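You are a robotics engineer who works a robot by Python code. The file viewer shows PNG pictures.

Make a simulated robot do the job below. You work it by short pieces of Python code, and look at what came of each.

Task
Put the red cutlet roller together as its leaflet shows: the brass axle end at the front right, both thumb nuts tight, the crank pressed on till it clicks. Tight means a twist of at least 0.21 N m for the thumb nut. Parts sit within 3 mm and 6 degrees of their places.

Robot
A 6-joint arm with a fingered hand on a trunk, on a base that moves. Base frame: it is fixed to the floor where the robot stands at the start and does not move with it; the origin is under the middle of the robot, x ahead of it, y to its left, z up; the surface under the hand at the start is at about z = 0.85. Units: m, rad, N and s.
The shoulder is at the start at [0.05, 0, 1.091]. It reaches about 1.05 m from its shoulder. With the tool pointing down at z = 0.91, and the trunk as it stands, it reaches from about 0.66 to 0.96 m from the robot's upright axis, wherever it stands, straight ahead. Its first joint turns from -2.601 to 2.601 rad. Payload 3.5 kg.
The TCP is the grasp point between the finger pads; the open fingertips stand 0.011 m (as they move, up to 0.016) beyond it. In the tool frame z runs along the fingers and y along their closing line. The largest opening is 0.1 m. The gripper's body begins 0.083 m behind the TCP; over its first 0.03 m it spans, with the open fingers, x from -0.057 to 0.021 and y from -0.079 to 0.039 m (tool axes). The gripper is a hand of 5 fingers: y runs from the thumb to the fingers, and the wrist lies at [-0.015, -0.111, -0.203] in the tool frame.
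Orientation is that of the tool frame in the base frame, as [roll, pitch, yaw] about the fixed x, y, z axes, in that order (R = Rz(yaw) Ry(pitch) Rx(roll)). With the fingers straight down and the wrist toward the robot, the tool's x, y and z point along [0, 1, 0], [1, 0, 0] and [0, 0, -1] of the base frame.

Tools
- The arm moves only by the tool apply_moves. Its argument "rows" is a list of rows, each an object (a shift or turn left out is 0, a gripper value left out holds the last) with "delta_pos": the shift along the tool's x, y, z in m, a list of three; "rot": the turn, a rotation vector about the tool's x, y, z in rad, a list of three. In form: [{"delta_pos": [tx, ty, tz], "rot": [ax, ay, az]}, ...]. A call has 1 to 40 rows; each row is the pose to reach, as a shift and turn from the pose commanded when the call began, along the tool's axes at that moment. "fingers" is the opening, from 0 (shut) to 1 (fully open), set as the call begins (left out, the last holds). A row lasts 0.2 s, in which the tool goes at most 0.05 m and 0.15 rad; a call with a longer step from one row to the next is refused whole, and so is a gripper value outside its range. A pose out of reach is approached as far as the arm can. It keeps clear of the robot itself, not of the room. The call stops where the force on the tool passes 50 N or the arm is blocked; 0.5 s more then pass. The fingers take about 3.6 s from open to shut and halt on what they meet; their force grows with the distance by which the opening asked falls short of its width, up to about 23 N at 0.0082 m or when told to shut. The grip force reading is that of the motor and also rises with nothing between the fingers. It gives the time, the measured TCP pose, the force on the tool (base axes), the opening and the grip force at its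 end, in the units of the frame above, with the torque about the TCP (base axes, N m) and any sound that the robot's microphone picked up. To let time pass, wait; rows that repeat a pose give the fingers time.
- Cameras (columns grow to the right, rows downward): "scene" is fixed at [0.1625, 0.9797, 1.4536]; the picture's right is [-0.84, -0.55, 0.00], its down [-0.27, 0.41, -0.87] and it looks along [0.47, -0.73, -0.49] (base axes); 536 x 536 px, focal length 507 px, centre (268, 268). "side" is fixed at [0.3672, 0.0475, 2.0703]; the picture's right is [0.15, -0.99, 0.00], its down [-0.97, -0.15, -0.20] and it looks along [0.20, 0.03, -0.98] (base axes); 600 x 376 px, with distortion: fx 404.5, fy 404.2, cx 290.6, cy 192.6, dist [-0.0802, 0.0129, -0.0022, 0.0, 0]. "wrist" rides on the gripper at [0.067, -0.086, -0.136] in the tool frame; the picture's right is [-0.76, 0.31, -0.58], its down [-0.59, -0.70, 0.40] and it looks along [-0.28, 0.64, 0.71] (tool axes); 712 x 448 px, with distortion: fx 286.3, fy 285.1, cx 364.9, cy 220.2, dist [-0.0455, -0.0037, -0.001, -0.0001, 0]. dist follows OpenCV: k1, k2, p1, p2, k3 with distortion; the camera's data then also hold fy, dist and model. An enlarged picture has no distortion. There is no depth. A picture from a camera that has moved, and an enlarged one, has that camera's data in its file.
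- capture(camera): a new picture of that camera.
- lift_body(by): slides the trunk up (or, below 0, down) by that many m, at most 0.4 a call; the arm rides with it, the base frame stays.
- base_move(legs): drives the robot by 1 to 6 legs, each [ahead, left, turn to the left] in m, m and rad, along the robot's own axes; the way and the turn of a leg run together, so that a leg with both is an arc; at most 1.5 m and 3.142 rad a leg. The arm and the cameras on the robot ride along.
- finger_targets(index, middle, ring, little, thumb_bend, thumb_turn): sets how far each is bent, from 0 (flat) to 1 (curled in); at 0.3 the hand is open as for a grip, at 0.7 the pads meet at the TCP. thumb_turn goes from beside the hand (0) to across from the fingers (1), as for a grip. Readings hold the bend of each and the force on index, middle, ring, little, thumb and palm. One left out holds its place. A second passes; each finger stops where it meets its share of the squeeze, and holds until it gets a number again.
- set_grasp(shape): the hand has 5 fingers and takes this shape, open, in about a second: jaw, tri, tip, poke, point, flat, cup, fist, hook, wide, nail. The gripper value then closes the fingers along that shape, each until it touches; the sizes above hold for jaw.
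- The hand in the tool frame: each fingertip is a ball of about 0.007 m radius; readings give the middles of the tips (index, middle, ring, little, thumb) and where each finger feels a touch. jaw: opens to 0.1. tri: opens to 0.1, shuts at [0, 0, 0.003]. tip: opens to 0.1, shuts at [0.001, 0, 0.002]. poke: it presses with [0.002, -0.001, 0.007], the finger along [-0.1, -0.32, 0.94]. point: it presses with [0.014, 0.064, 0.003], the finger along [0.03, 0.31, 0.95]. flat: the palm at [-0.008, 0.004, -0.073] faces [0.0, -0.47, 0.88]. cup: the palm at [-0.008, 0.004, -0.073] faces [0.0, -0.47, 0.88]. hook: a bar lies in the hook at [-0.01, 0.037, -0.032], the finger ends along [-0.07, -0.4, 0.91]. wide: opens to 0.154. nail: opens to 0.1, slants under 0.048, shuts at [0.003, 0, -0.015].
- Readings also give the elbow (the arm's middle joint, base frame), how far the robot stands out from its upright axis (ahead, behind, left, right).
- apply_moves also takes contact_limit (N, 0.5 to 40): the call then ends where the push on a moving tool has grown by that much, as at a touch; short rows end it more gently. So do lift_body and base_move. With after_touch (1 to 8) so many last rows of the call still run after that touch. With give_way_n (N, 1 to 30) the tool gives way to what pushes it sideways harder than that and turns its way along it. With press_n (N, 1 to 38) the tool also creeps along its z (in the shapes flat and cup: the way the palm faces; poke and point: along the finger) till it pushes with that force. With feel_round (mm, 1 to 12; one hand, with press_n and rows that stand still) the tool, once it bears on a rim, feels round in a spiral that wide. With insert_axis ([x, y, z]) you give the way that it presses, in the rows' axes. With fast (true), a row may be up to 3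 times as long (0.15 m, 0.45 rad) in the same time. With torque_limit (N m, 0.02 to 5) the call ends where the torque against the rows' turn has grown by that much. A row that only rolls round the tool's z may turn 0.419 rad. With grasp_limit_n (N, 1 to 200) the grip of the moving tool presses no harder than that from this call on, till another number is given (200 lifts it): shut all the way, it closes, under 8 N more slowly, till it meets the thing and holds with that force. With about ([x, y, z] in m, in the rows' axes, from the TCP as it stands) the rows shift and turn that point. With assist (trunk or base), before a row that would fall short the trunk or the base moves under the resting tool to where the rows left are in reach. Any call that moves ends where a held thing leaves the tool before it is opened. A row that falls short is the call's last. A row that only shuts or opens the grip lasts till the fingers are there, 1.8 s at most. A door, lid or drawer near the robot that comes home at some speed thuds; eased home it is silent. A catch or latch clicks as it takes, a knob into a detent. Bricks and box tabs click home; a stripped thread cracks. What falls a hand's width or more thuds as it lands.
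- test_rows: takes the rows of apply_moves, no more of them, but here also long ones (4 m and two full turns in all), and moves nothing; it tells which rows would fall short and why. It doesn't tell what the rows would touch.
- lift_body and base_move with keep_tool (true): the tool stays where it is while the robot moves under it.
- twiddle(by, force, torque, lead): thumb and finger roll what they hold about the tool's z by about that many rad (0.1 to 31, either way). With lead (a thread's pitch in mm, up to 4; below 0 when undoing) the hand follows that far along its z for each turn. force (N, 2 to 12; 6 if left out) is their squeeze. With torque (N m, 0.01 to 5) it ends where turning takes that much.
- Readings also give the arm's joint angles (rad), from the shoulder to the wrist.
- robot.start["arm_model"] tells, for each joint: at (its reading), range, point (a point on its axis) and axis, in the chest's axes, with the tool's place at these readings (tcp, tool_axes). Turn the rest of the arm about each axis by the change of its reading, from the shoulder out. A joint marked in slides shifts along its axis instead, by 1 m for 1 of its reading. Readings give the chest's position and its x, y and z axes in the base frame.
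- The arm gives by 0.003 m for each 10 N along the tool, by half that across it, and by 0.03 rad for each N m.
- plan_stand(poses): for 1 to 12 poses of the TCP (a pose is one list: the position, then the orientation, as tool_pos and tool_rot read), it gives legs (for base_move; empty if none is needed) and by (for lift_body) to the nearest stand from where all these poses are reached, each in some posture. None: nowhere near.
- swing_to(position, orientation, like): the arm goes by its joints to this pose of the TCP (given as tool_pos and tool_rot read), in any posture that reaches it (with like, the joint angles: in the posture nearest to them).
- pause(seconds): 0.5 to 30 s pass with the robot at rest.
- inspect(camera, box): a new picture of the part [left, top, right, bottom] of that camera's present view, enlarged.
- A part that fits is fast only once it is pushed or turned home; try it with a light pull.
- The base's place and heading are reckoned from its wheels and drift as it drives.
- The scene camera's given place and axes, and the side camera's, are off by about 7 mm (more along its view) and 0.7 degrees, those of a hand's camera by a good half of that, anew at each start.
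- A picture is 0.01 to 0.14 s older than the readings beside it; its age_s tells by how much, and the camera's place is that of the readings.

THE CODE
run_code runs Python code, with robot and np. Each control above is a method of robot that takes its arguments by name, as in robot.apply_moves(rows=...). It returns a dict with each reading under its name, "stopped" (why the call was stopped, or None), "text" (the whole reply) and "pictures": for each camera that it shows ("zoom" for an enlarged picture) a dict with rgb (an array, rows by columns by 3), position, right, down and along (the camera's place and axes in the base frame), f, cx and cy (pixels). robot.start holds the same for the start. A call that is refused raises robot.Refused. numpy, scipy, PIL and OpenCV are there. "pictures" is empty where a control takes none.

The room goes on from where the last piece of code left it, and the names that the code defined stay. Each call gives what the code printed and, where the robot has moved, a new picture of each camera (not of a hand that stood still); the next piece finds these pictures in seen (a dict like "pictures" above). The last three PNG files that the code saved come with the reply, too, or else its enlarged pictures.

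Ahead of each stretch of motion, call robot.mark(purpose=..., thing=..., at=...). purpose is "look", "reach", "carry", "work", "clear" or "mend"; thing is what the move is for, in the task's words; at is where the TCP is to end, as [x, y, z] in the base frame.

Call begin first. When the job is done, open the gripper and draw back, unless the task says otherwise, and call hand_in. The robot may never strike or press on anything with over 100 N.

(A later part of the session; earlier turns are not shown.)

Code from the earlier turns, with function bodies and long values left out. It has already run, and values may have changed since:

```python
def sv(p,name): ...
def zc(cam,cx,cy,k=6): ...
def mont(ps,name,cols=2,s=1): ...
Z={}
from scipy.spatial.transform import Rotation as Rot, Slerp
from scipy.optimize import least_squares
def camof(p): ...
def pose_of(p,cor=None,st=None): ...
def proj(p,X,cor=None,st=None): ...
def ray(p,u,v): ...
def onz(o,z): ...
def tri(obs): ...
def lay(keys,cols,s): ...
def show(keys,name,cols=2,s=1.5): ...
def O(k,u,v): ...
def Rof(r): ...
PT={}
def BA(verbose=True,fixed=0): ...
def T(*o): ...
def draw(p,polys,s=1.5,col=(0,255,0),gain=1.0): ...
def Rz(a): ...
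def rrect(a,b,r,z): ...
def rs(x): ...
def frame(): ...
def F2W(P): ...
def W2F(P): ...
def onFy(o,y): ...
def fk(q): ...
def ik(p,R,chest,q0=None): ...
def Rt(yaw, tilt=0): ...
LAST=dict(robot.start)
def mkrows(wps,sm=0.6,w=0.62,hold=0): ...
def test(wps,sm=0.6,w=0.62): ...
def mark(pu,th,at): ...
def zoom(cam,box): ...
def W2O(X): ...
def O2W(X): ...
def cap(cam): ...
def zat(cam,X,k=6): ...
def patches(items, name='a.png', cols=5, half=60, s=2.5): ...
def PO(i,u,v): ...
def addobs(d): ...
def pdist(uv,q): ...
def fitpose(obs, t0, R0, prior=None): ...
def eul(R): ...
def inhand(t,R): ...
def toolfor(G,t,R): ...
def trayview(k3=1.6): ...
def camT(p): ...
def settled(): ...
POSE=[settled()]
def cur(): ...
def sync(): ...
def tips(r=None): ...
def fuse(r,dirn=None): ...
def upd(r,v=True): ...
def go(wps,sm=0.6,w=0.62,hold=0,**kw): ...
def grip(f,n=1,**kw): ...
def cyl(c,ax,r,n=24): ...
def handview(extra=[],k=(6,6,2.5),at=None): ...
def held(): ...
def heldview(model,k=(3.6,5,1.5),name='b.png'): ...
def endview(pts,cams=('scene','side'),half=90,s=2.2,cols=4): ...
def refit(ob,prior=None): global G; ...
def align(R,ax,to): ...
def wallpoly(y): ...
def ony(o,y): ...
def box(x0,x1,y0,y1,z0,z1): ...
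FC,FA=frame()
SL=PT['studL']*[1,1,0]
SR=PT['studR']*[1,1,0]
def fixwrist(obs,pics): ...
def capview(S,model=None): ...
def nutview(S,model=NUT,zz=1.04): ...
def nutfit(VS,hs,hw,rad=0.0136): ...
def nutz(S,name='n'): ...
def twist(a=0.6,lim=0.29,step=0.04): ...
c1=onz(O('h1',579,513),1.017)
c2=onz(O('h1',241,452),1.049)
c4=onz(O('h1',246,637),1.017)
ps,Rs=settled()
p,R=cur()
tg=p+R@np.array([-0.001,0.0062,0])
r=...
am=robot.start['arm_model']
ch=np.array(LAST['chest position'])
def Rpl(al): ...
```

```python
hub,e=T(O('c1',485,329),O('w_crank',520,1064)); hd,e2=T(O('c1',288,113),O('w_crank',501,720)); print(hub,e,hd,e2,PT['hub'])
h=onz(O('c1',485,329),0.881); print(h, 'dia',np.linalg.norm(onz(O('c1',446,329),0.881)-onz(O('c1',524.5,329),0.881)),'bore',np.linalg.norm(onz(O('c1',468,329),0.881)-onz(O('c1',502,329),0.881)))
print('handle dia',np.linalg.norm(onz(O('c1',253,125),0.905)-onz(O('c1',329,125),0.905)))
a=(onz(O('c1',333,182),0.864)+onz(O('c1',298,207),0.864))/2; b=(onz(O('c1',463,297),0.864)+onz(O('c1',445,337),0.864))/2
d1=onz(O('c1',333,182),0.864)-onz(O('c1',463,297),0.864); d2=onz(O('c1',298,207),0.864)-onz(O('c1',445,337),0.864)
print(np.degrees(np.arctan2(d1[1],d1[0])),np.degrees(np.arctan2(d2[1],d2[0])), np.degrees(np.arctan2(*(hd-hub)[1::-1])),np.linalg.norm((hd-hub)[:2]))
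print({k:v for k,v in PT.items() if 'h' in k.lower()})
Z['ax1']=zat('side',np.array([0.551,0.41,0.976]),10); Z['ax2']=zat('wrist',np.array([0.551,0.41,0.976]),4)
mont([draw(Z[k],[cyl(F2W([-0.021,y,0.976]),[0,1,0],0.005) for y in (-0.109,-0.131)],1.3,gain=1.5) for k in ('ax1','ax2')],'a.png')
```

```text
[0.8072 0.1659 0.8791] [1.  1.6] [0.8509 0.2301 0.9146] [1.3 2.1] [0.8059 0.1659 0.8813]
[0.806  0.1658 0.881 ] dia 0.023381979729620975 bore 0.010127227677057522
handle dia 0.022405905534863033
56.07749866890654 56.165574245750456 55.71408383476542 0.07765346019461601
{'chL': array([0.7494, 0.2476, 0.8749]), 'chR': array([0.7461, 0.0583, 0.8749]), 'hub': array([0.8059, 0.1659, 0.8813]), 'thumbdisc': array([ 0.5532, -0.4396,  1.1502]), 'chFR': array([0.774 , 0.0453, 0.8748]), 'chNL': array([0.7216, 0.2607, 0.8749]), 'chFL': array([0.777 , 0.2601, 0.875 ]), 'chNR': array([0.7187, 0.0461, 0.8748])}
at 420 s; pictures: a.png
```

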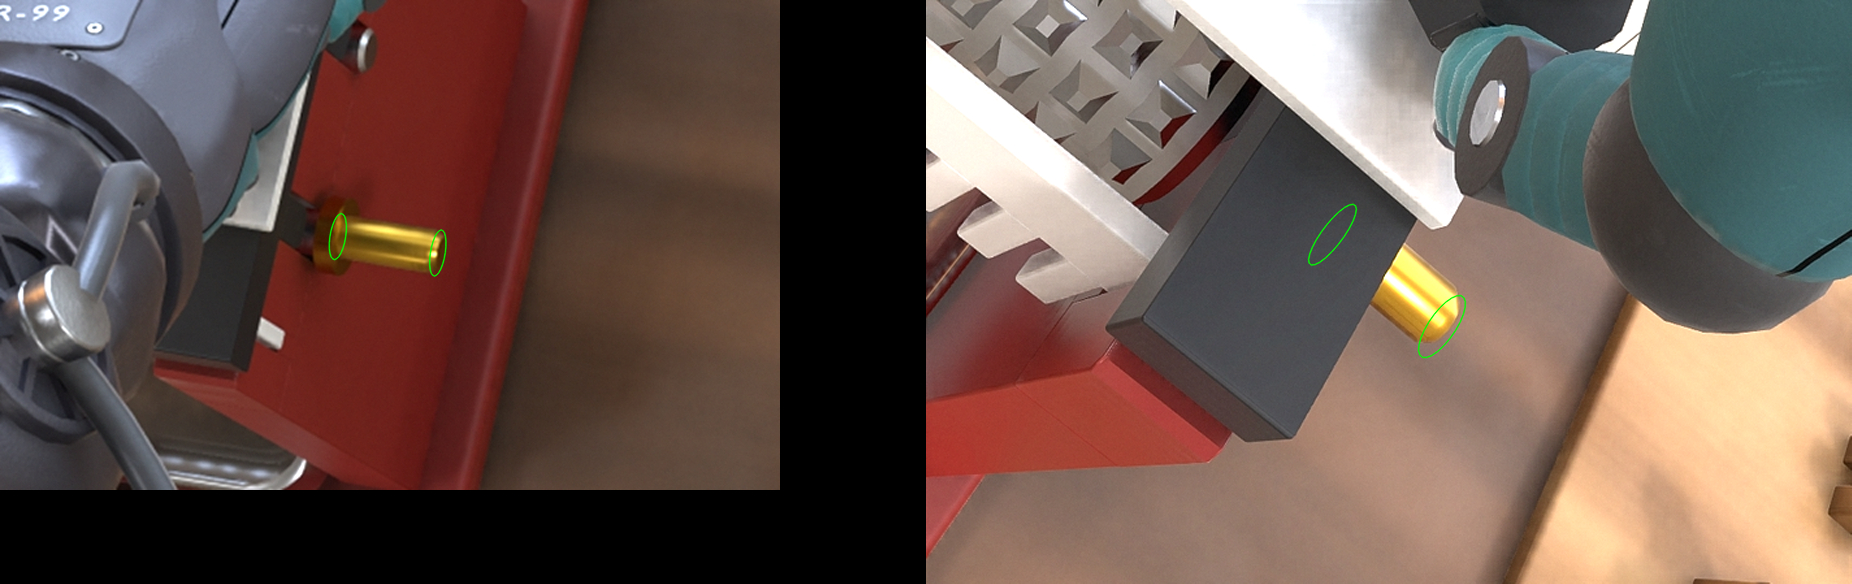

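```python
p,R=cur(); tg=np.array([0.583,0.40,1.085]); mark('clear','thumb nut',tg)
r=grip(0.37)
r=go([(p+[0,0,0.03],None,0.08),(tg,Rt(16,0),0.15)])
HUB=np.array([0.8063,0.1658,0.8805]); mark('reach','crank',HUB-[0,0,0.003])
r=upd(robot.set_grasp(shape='tri')); fuse(r); print(r['fingertips'],r['bend'])
nutz(SR); nutz(SL,'nl')
Z['c3']=zat('scene',np.array([0.82,0.19,0.88]),10)
mont([draw(Z['n'],[],1.1,gain=2),draw(Z['nl'],[],1.1,gain=2),draw(Z['c3'],[cyl(HUB,[0,0,1],0.0117)],1.1,gain=1.5)],'a.png',3)
```

```text
t 421.7 stop None pos [0.5733, 0.4382, 1.0315] F [0.4, -0.5, 0.7] T [-0.02, 0.01, -0.02] open 0.0396 gf 0.1 [0.0, 0.0, 0.1, 0.0, 0.0, 0.1]
   + mean force : [0.32, 0.81, 0.13]
   est [0.5726 0.4376 1.0312] meas-est mm [0.7 0.6 0.3] rot [0.0007 0.     0.011 ]
t 423.4 stop None pos [0.5825, 0.3996, 1.0856] F [-0.5, 0.0, -0.6] T [0.01, 0.01, 0.05] open 0.0391 gf 0.1 [0.0, 0.0, 0.0, 0.0, 0.0, 0.0]
   est [0.5829 0.3999 1.0851] meas-est mm [-0.4 -0.3  0.5] rot [-0.0006 -0.      0.01  ]
t 424.3 stop None pos [0.5825, 0.3998, 1.0855] F [-0.3, 0.9, 0.3] T [0.01, 0.0, 0.04] open 0.0967 gf 0.0 [0.0, 0.1, 0.0, 0.0, 0.1, 0.1]
   est [0.5828 0.3999 1.0852] meas-est mm [-0.3 -0.1  0.3] rot [-0.0005 -0.      0.0105]
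[[0.0082, 0.0552, -0.0004], [-0.009, 0.0504, 0.0048], [-0.0238, -0.0173, -0.0406], [-0.0331, -0.0161, -0.0489], [0.0002, -0.0558, 0.003]] [0.31, 0.35, 0.93, 0.96, 0.3, 0.99]
nut top z 1.03495 side err mm 0.02 px 535
nut top z 1.0357 side err mm 0.11 px 862
at 424 s; pictures: scene, wrist, side, a.png
```

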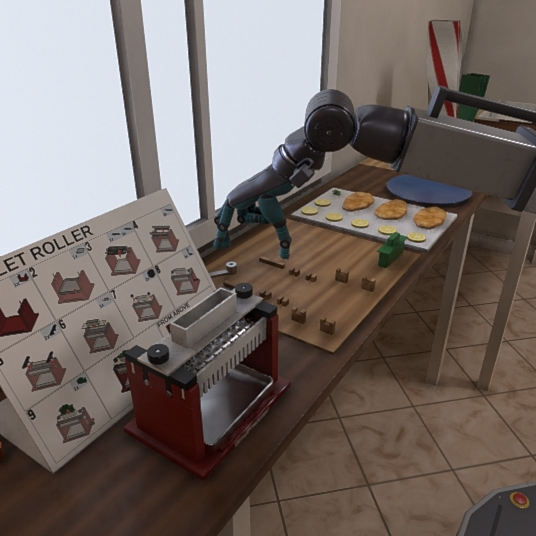

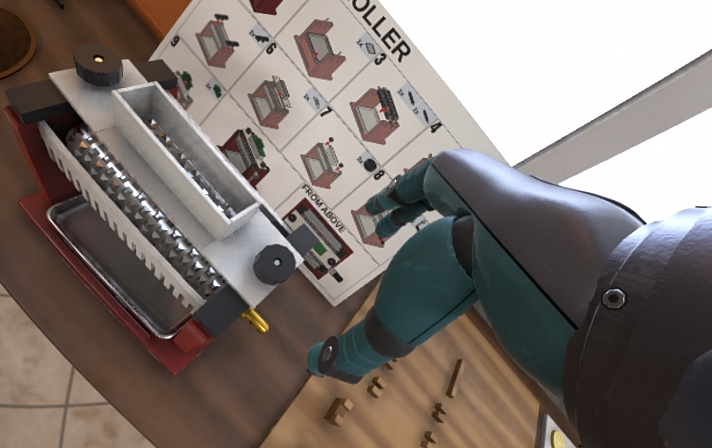

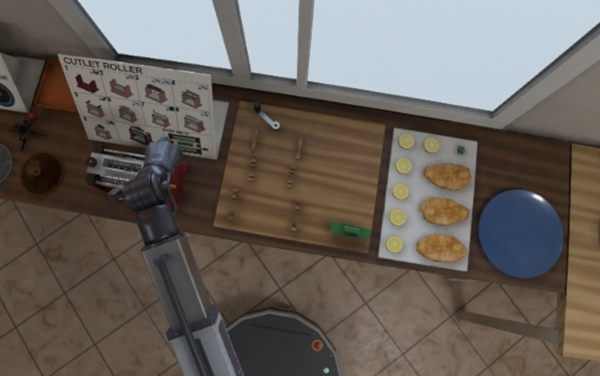

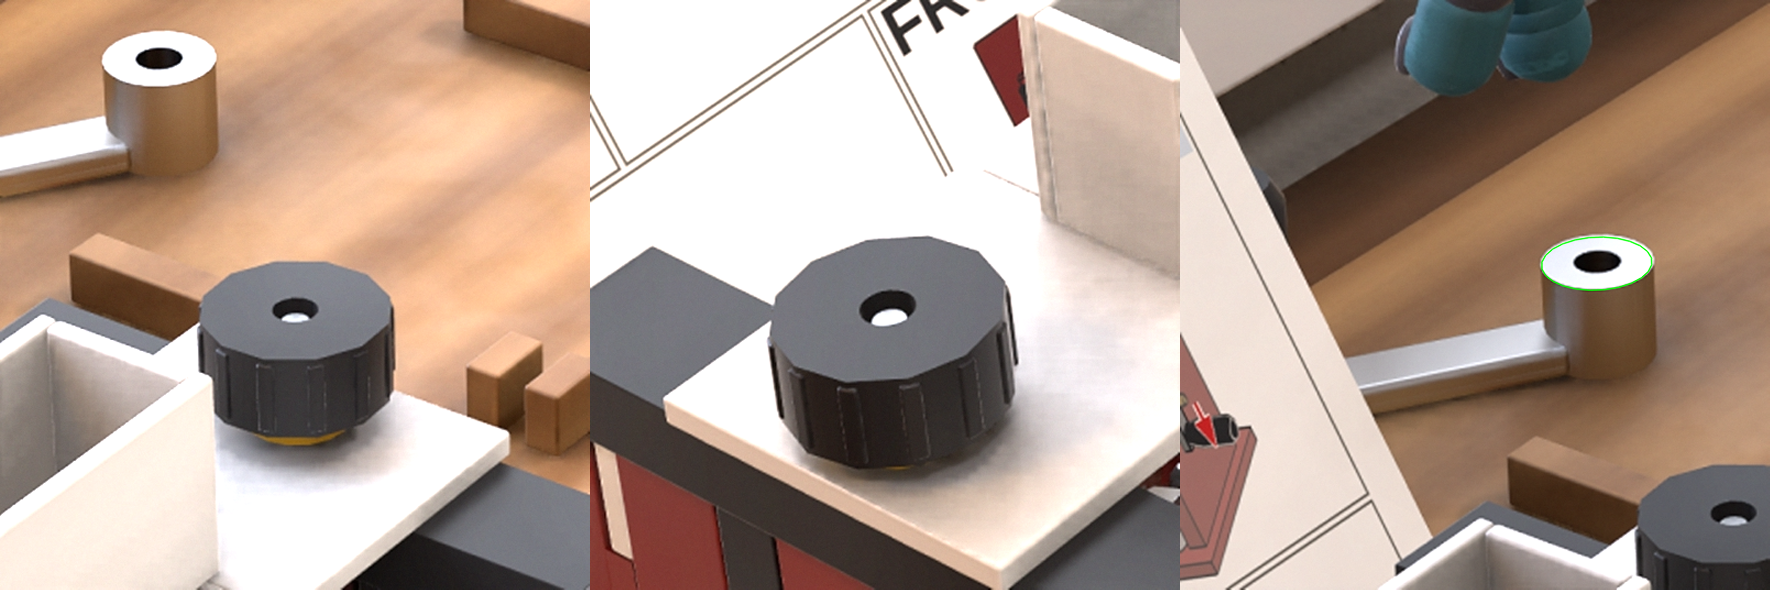

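```python
POSE[0]=(cur()[0],Rof(LAST))
Z['ax2']=zat('wrist',np.array([0.551,0.435,1.0]),4)
lay(['ax2'],1,2.2); mont([draw(Z['ax2'],[np.array([x]) for x in (c1,c2,c4,SR+[0,0,1.035])],2.2,gain=1.3)],'a.png',1)
```

```text
at 424 s; pictures: a.png
```

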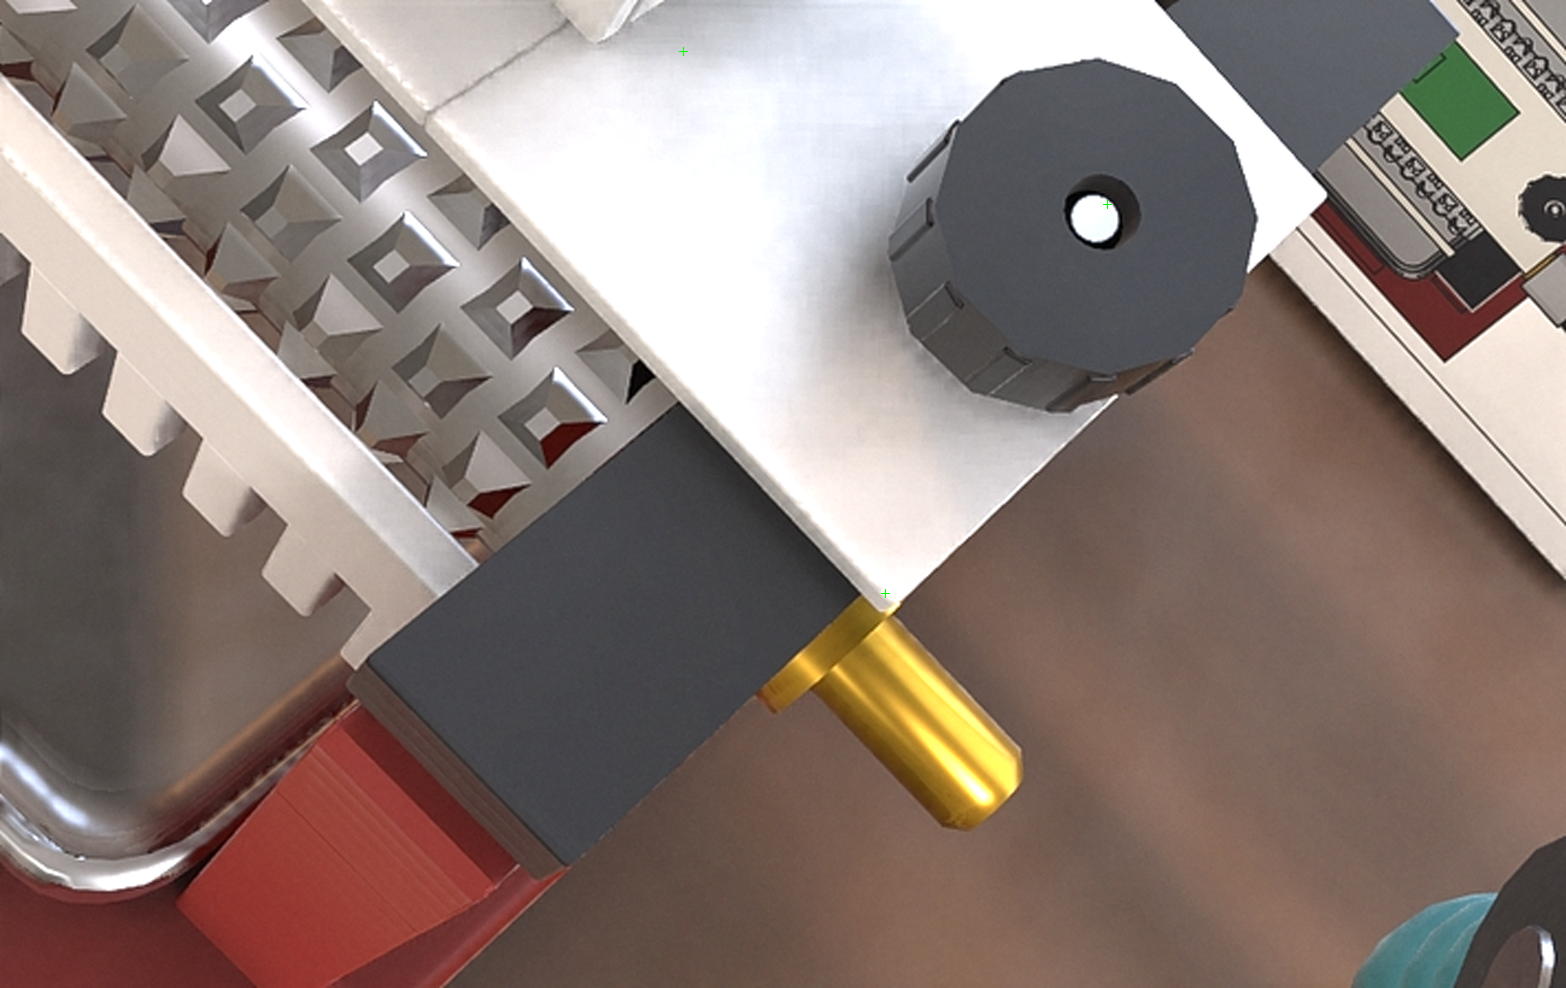

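```python
WO=dict(c1=O('ax2',892,604),nut=O('ax2',1102,211),far=O('ax2',1327,195),capo=O('ax2',569,865),capi=O('ax2',367,660),e1=O('ax2',890,617),e2=O('ax2',1017,748),e3=O('ax2',812,689),e4=O('ax2',943,824),tip=O('ax2',997,803))
Z['s1']=zat('scene',np.array([0.555,0.43,1.013]),8)
lay(['s1','ax1'],2,1.7); mont([draw(Z[k],[],1.7,gain=1.4) for k in ('s1','ax1')],'a.png',2)
```

```text
at 424 s; pictures: none, as the robot has not moved
```

```python
mont([draw(Z[k],[],1.7,gain=1.4) for k in ('s1','ax1')],'c.png',2)
import os; print(os.getcwd(),[(f,os.path.getsize(f)) for f in ('a.png','c.png')])
```

```text
/workdir/runs/start0 [('a.png', 1433338), ('c.png', 1433338)]
at 424 s; pictures: none, as the robot has not moved
```

View /workdir/runs/start0/c.png

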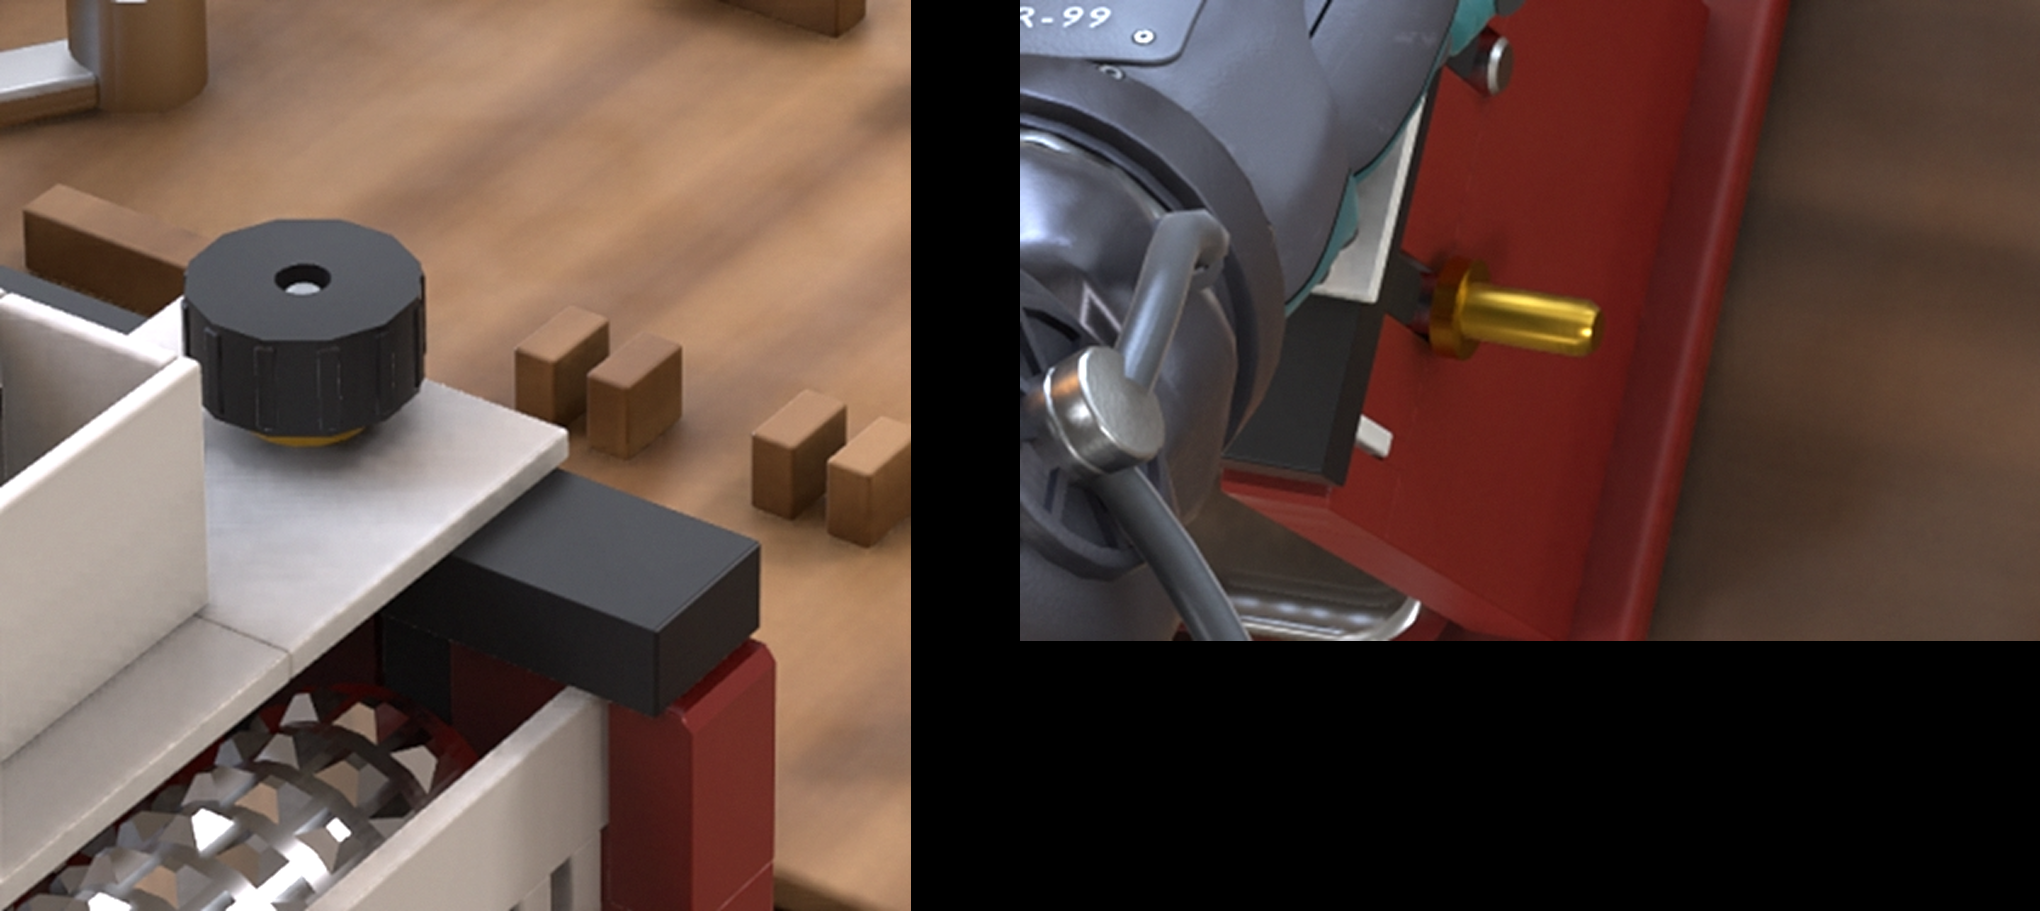

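```python
C1,e=T(O('s1',568,431),O('ax1',1368,299)); print(W2F(C1),e)
CO,e=T(O('s1',760,542),O('ax1',1322,474)); print(W2F(CO),e)
CI=onz(O('s1',657,631),CO[2]); NR=onz(O('s1',302.5,279),1.035)
fixwrist([(C1,WO['c1']),(CO,WO['capo']),(CI,WO['capi']),(NR,WO['nut'])],[Z['ax2']])
AT,e=T(WO['tip'],O('ax1',1597,327)); print('tip',AT,W2F(AT),e)
# silhouette fit: axis along frame y
def rd(o,x):
    t,d=ray(*o); a=F2W([x[0],0,x[1]]); u=Rz(FA)@[0,1,0]; n=np.cross(d,u); n/=np.linalg.norm(n); return abs((a-t)@n)-x[2]
obs=[WO[k] for k in ('e1','e2','e3','e4')]+[O('ax1',1480,283),O('ax1',1585,299),O('ax1',1470,340),O('ax1',1580,356)]
s=least_squares(lambda x:[rd(o,x)*1000 for o in obs],[-0.021,0.976,0.0045],x_scale=0.001); print(s.x,s.fun)
Rc=Rt(48,0)
wps=[((0.66,0.25,1.05),Rt(32,0),0.2),(HUB+[-0.01,0,0.085],Rc,0.18),(HUB+[0,0,0.055],Rc,0.1),(HUB+[0,0,0.035],Rc,0.06)]
test(wps+[(HUB+[0.001,0.001,-0.003],Rc,0.05)])
```

```text
[-0.0283 -0.1079  1.0166] [0.8 0.6]
[-0.0564 -0.1057  1.0126] [1.2 0.9]
wrist fix [ 0.0001  0.0003  0.0002 -0.0001 -0.0001  0.0009] [ 0.   0.1  0.   0.2  0.2 -0.  -0.2 -0.3]
tip [0.5511 0.3992 0.9762] [-0.0206 -0.1318  0.9762] [1.6 1.3]
[-0.0207  0.975   0.0047] [-0.1497  0.0215 -0.0237 -0.1331 -0.0357  0.1637  0.2473 -0.0903]
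20 every row is in reach
fingertips at the last pose, as now bent (base frame): [[0.838, 0.215, 0.877], [0.849, 0.201, 0.873], [0.815, 0.14, 0.918], [0.822, 0.135, 0.926], [0.771, 0.127, 0.874]]
at 424 s; pictures: scene, wrist, side
```

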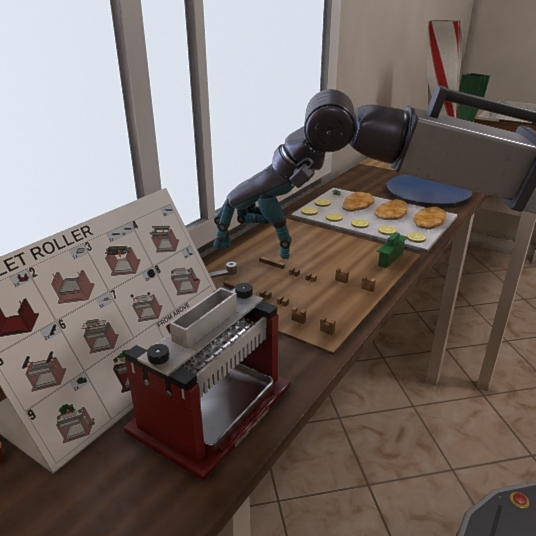

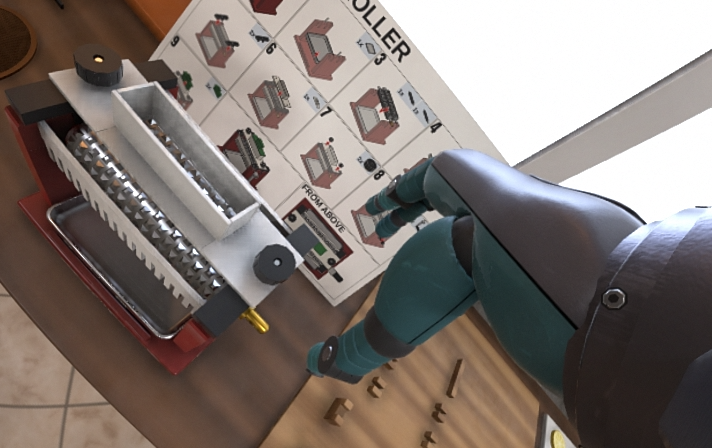

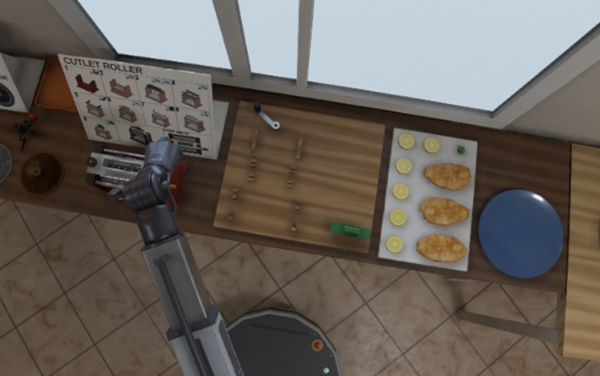

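```python
wps[-1]=(HUB+[0,0,0.025],Rc,0.06)
r=go(wps,fingers=0.38); print(r['fingertips'],r['joint angles'])
ad=np.radians(56); RCR=Rz(ad)  # crank frame: x along arm, z up, origin hub top
CR=[cyl([0,0,0],[0,0,1],0.012),cyl([0,0,0],[0,0,1],0.005),cyl([0,0,-0.0228],[0,0,1],0.012),cyl([0.0777,0,0.0345],[0,0,1],0.008),np.array([[0.01,0.0068,-0.016],[0.07,0.0068,-0.016]]),np.array([[0.01,-0.0068,-0.016],[0.07,-0.0068,-0.016]])]
handview([m@RCR.T+HUB for m in CR],k=(6,6,2))
```

```text
t 428.4 stop None pos [0.8073, 0.1674, 0.906] F [0.2, -0.1, 0.8] T [-0.02, 0.01, 0.01] open 0.0383 gf 0.1 [0.0, 0.0, 0.1, 0.0, 0.0, 0.1]
   est [0.8065 0.1661 0.9056] meas-est mm [0.8 1.3 0.4] rot [ 0.0056 -0.002  -0.0094]
[[0.0089, 0.0255, 0.0039], [-0.0088, 0.0263, 0.0036], [-0.0238, -0.0165, -0.0412], [-0.0331, -0.0161, -0.0489], [-0.0004, -0.0267, 0.0027]] [-0.019, 1.518, 0.0, 0.319, 0.515, -1.107, -0.963]
at 428 s; pictures: scene, wrist, side, b.png
```

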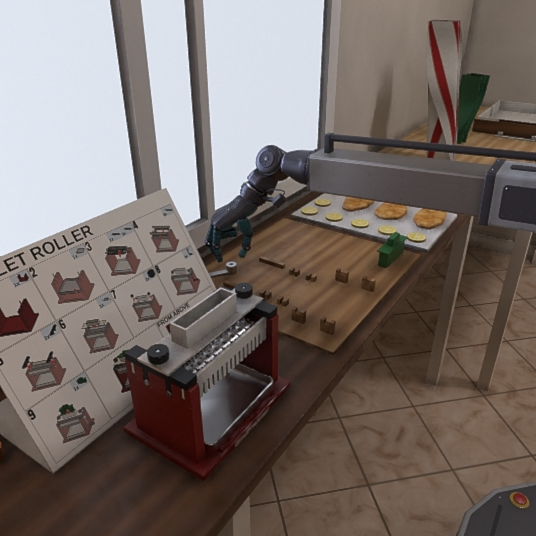

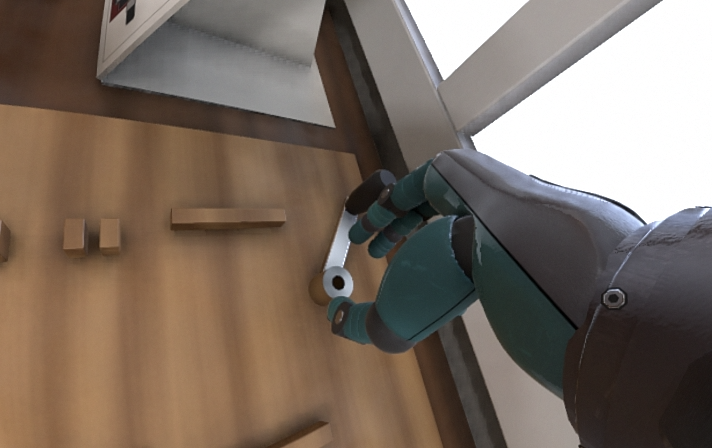

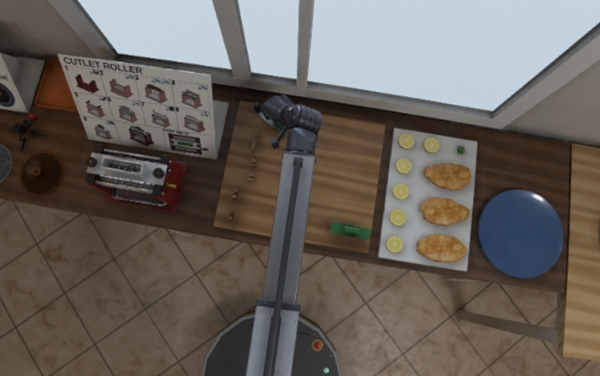

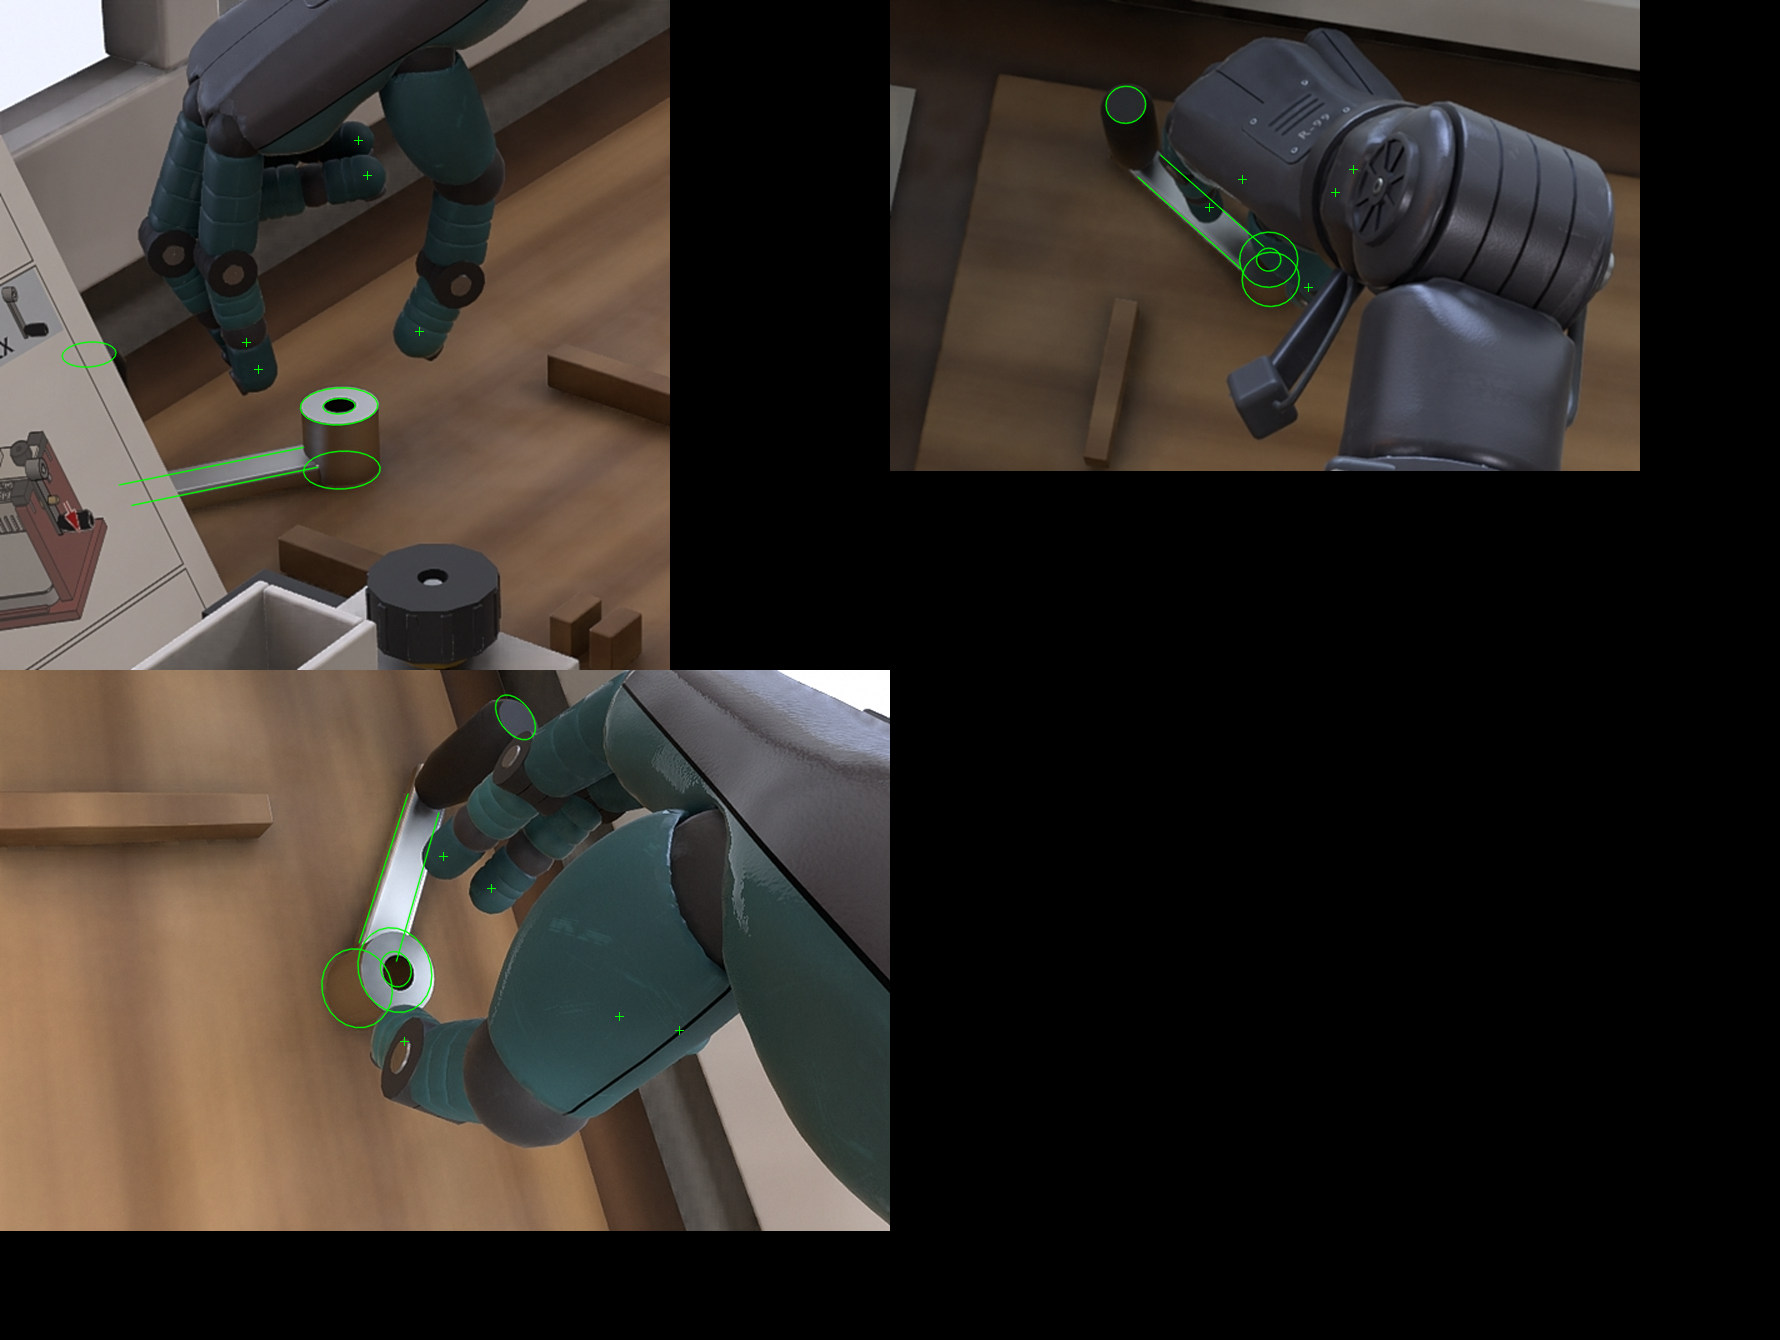

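```python
p,R=cur(); tg=np.r_[p[:2]+[0,-0.0003],0.8773]
r=go([(tg,None,0.04)],sm=0.4,contact_limit=5)
r=grip(0.0,grasp_limit_n=14); print(r['fingertips'])
G=inhand(HUB,RCR); print(G[0])
handview([m@RCR.T+HUB for m in CR],k=(7,6,2))
```

```text
t 430.2 stop None pos [0.8066, 0.1686, 0.8779] F [-0.2, -0.2, 0.0] T [0.01, -0.01, -0.01] open 0.0383 gf 0.1 [0.0, 0.1, 0.0, 0.0, 0.1, 0.0]
   est [0.8065 0.1663 0.8774] meas-est mm [0.1 2.3 0.5] rot [ 0.0047 -0.0017 -0.008 ]
t 432.3 stop None pos [0.8063, 0.1681, 0.8782] F [-0.7, 0.1, 0.3] T [0.06, -0.01, -0.03] open 0.017 gf 10.1 [2.5, 5.5, 0.0, 0.0, 7.3, 0.0]
   + mean force : [0.12, -0.09, 0.13]
   + touch : [[0.0045, 0.007, 0.0037], [-0.0072, 0.0092, 0.0038], None, None, [-0.0011, -0.0125, 0.0019]]
   est [0.8065 0.1666 0.8775] meas-est mm [-0.2  1.5  0.7] rot [ 0.004  -0.0015 -0.0068]
[[0.0086, 0.0127, 0.0026], [-0.0078, 0.0126, 0.0037], [-0.0238, -0.0183, -0.0473], [-0.0316, -0.0167, -0.0565], [0.0016, -0.0177, 0.002]]
[-0.0004 -0.0007 -0.003 ]
at 432 s; pictures: scene, wrist, side, b.png
```

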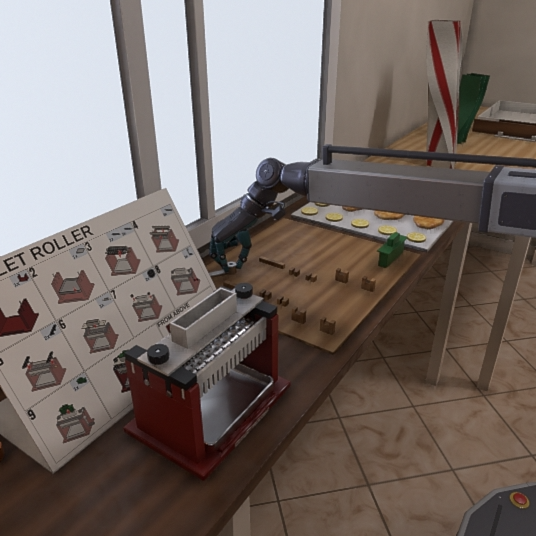

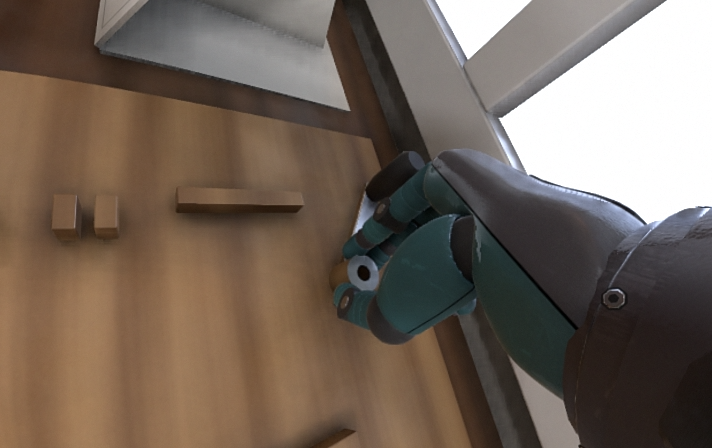

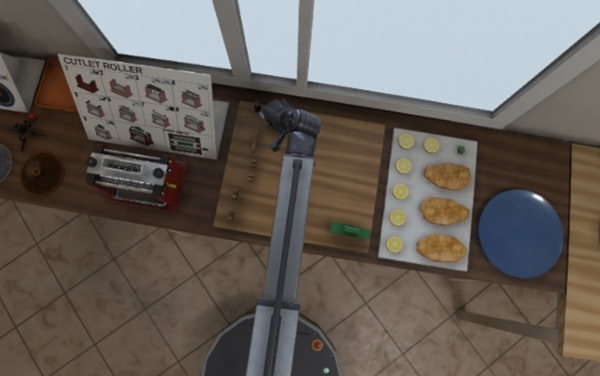

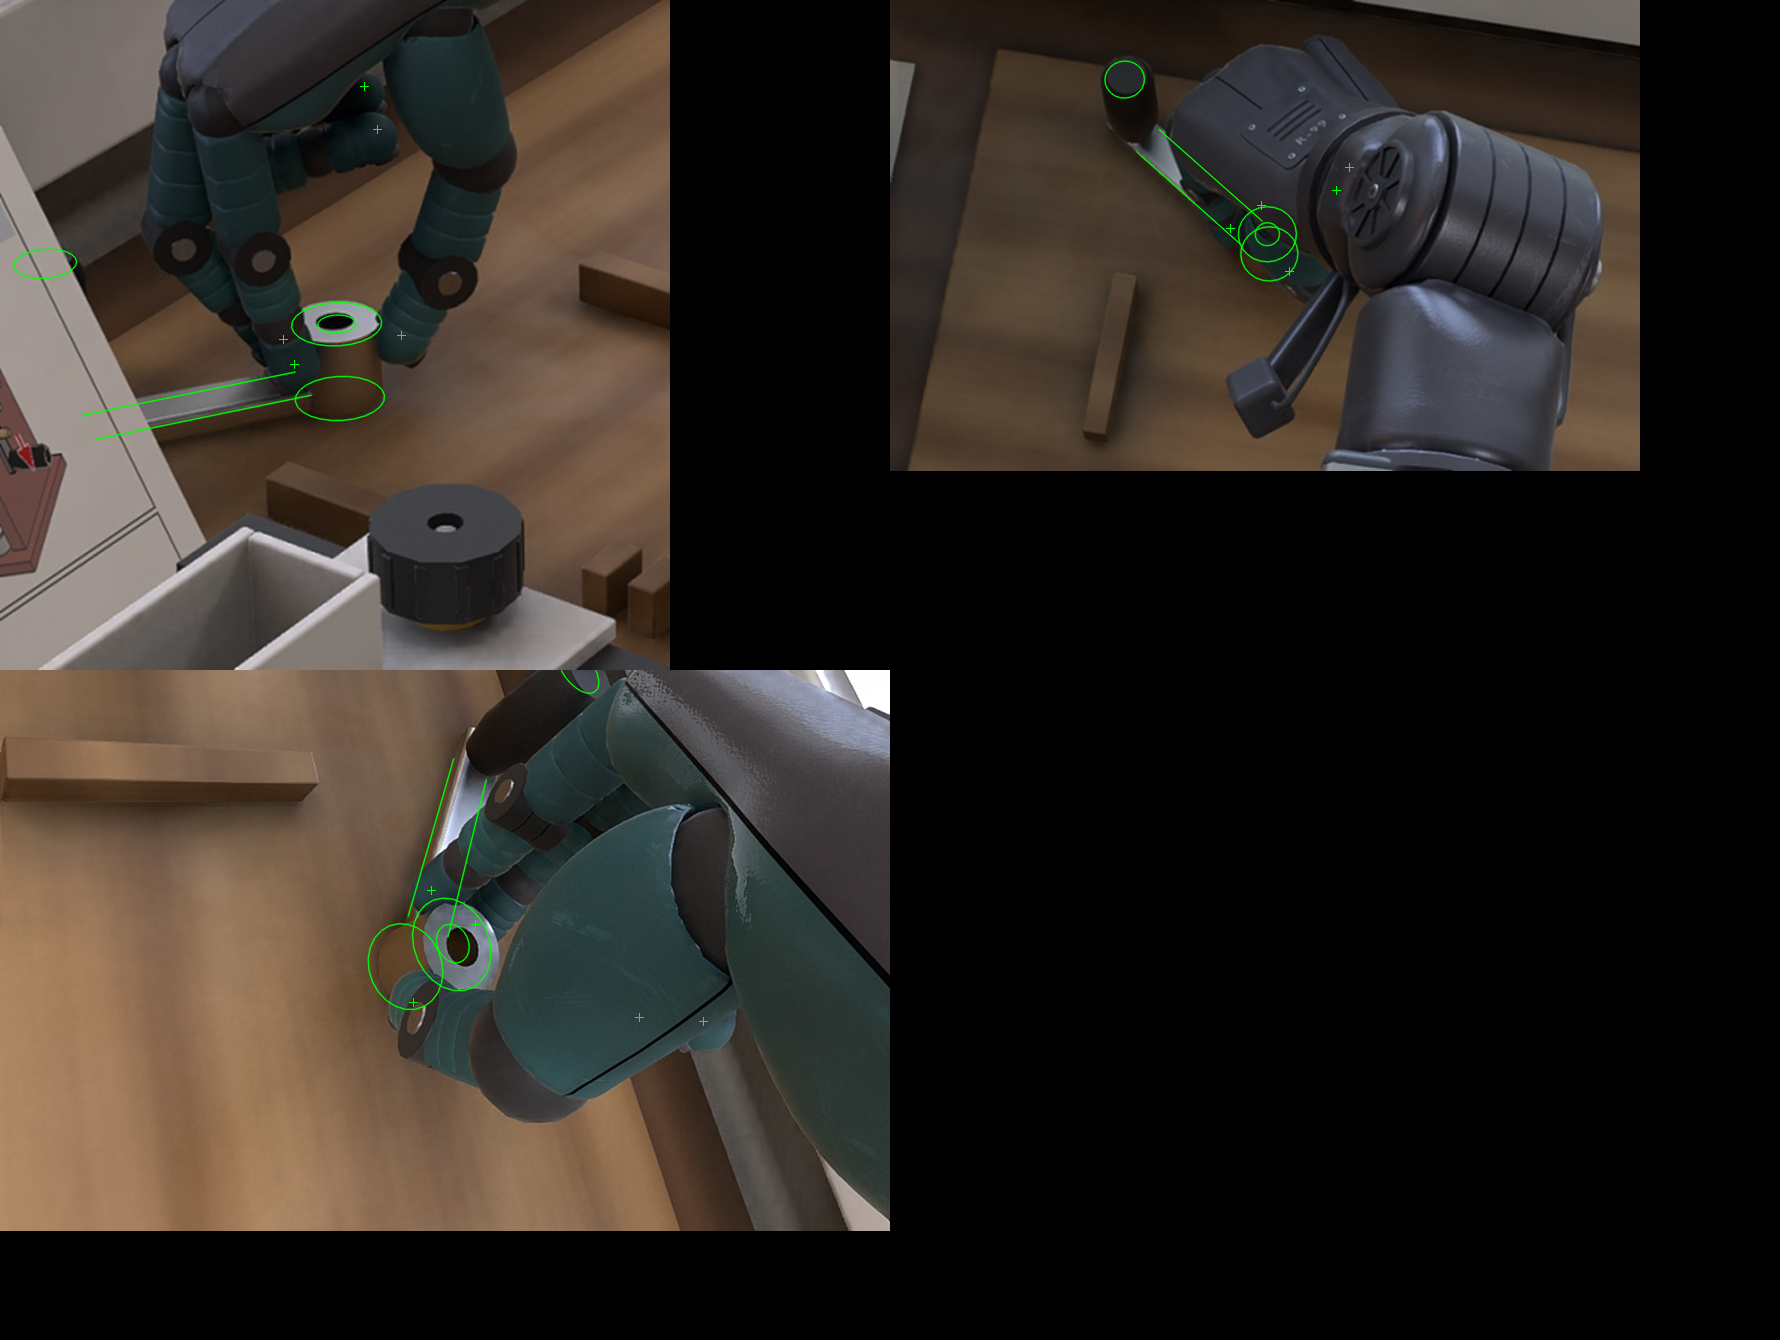

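```python
RT=Rz(FA)@np.array([[0,0,-1.],[1,0,0],[0,-1,0]]).T
AX=lambda y: F2W([-0.0207,y,0.9757])
HH=0.0228
ph,Rh=toolfor(G,AX(-0.1318-0.052-HH),RT); p,R=cur(); print(ph,Rh)
ch=np.array(LAST['chest position']); qa=ik(p+[-0.01,0,0.05],R,ch,np.array(LAST['joint angles'])); q0=qa.copy(); q0[6]=1.7; qb=ik(ph,Rh,ch,q0); print(qa,qb)
rv=Rot.from_matrix(R.T@Rh).as_rotvec(); print(np.degrees(np.linalg.norm(rv)),rv)
Rs_=lambda s:R@Rot.from_rotvec(rv*s).as_matrix()
wps=[(p+[-0.002,0,0.025],None,0.06),(p+[-0.02,0,0.07],Rs_(0.03),0.12),((0.71,0.18,1.01),Rs_(0.32),0.2),((0.61,0.23,1.01),Rs_(0.68),0.2),(ph+[0,-0.025,0],Rh,0.2),(ph,Rh,0.06)]
rows=mkrows(wps); q=np.array(LAST['joint angles'])
pts=dict(cam=[0.067,-0.086,-0.136],wr=[-0.015,-0.111,-0.203],kn=[-0.058,0.04,-0.08],h0=G[0]+G[1]@[0.088,0,-0.023],h1=G[0]+G[1]@[0.088,0,0.035])
for i,w in enumerate(rows):
    pp=p+R@w['delta_pos']; RR=R@Rot.from_rotvec(w['rot']).as_matrix(); q=ik(pp,RR,ch,q)
    if i%3==0: print(i,q.round(2),*[(pp+RR@np.array(v)).round(3) for v in pts.values()])
test(wps)
```

```text
[0.5507 0.3274 0.975 ] [[ 0.9907 -0.1355  0.0083]
 [-0.0079  0.0033  1.    ]
 [-0.1356 -0.9908  0.0022]]
[-0.0181  1.5461 -0.      0.3071  0.5085 -1.1277 -0.9466] [-0.1065  1.4662 -0.      0.129   0.9381 -1.4977  1.6633]
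156.48354758949773 [0.8208 1.7985 1.8844]
0 [-0.02  1.48  0.    0.32  0.52 -1.07 -0.98] [0.699 0.147 1.014] [0.744 0.074 1.082] [0.876 0.158 0.958] [0.855 0.239 0.858] [0.855 0.239 0.916]
3 [-0.02  1.53 -0.    0.31  0.51 -1.12 -0.94] [0.695 0.148 1.05 ] [0.739 0.074 1.117] [0.871 0.157 0.992] [0.85  0.238 0.892] [0.851 0.238 0.95 ]
6 [-0.02  1.59  0.    0.3   0.46 -1.24 -0.68] [0.685 0.159 1.111] [0.727 0.075 1.167] [0.851 0.145 1.027] [0.828 0.234 0.935] [0.837 0.23  0.992]
9 [-0.02  1.63 -0.    0.29  0.44 -1.39 -0.31] [0.689 0.169 1.157] [0.72  0.073 1.196] [0.819 0.125 1.032] [0.799 0.227 0.953] [0.821 0.215 1.005]
12 [-0.01  1.65 -0.    0.28  0.47 -1.52  0.04] [0.694 0.172 1.184] [0.707 0.067 1.209] [0.775 0.112 1.027] [0.764 0.224 0.961] [0.793 0.201 1.005]
15 [-0.01  1.63  0.    0.26  0.53 -1.61  0.37] [0.695 0.174 1.179] [0.687 0.067 1.196] [0.72  0.113 1.004] [0.722 0.231 0.948] [0.754 0.197 0.983]
18 [-0.01  1.61  0.    0.23  0.62 -1.66  0.71] [0.688 0.167 1.163] [0.657 0.064 1.177] [0.654 0.122 0.986] [0.673 0.241 0.936] [0.703 0.198 0.96 ]
21 [-0.01  1.57 -0.    0.2   0.73 -1.66  1.05] [0.676 0.163 1.131] [0.623 0.07  1.147] [0.59  0.147 0.966] [0.627 0.263 0.919] [0.649 0.211 0.932]
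24 [-0.04  1.51  0.    0.16  0.84 -1.61  1.38] [0.655 0.163 1.086] [0.585 0.084 1.112] [0.531 0.186 0.95 ] [0.584 0.294 0.9  ] [0.595 0.238 0.904]
27 [-0.08  1.47  0.    0.13  0.93 -1.52  1.64] [0.628 0.173 1.052] [0.55  0.106 1.087] [0.488 0.229 0.943] [0.551 0.329 0.888] [0.551 0.271 0.888]
30 [-0.11  1.47  0.    0.13  0.94 -1.5   1.66] [0.628 0.191 1.051] [0.549 0.124 1.087] [0.487 0.248 0.943] [0.551 0.347 0.888] [0.55  0.289 0.888]
31 every row is in reach
fingertips at the last pose, as now bent (base frame): [[0.557, 0.331, 0.962], [0.541, 0.332, 0.963], [0.529, 0.281, 0.996], [0.521, 0.272, 0.996], [0.554, 0.33, 0.993]]
at 432 s; pictures: scene, wrist, side
```

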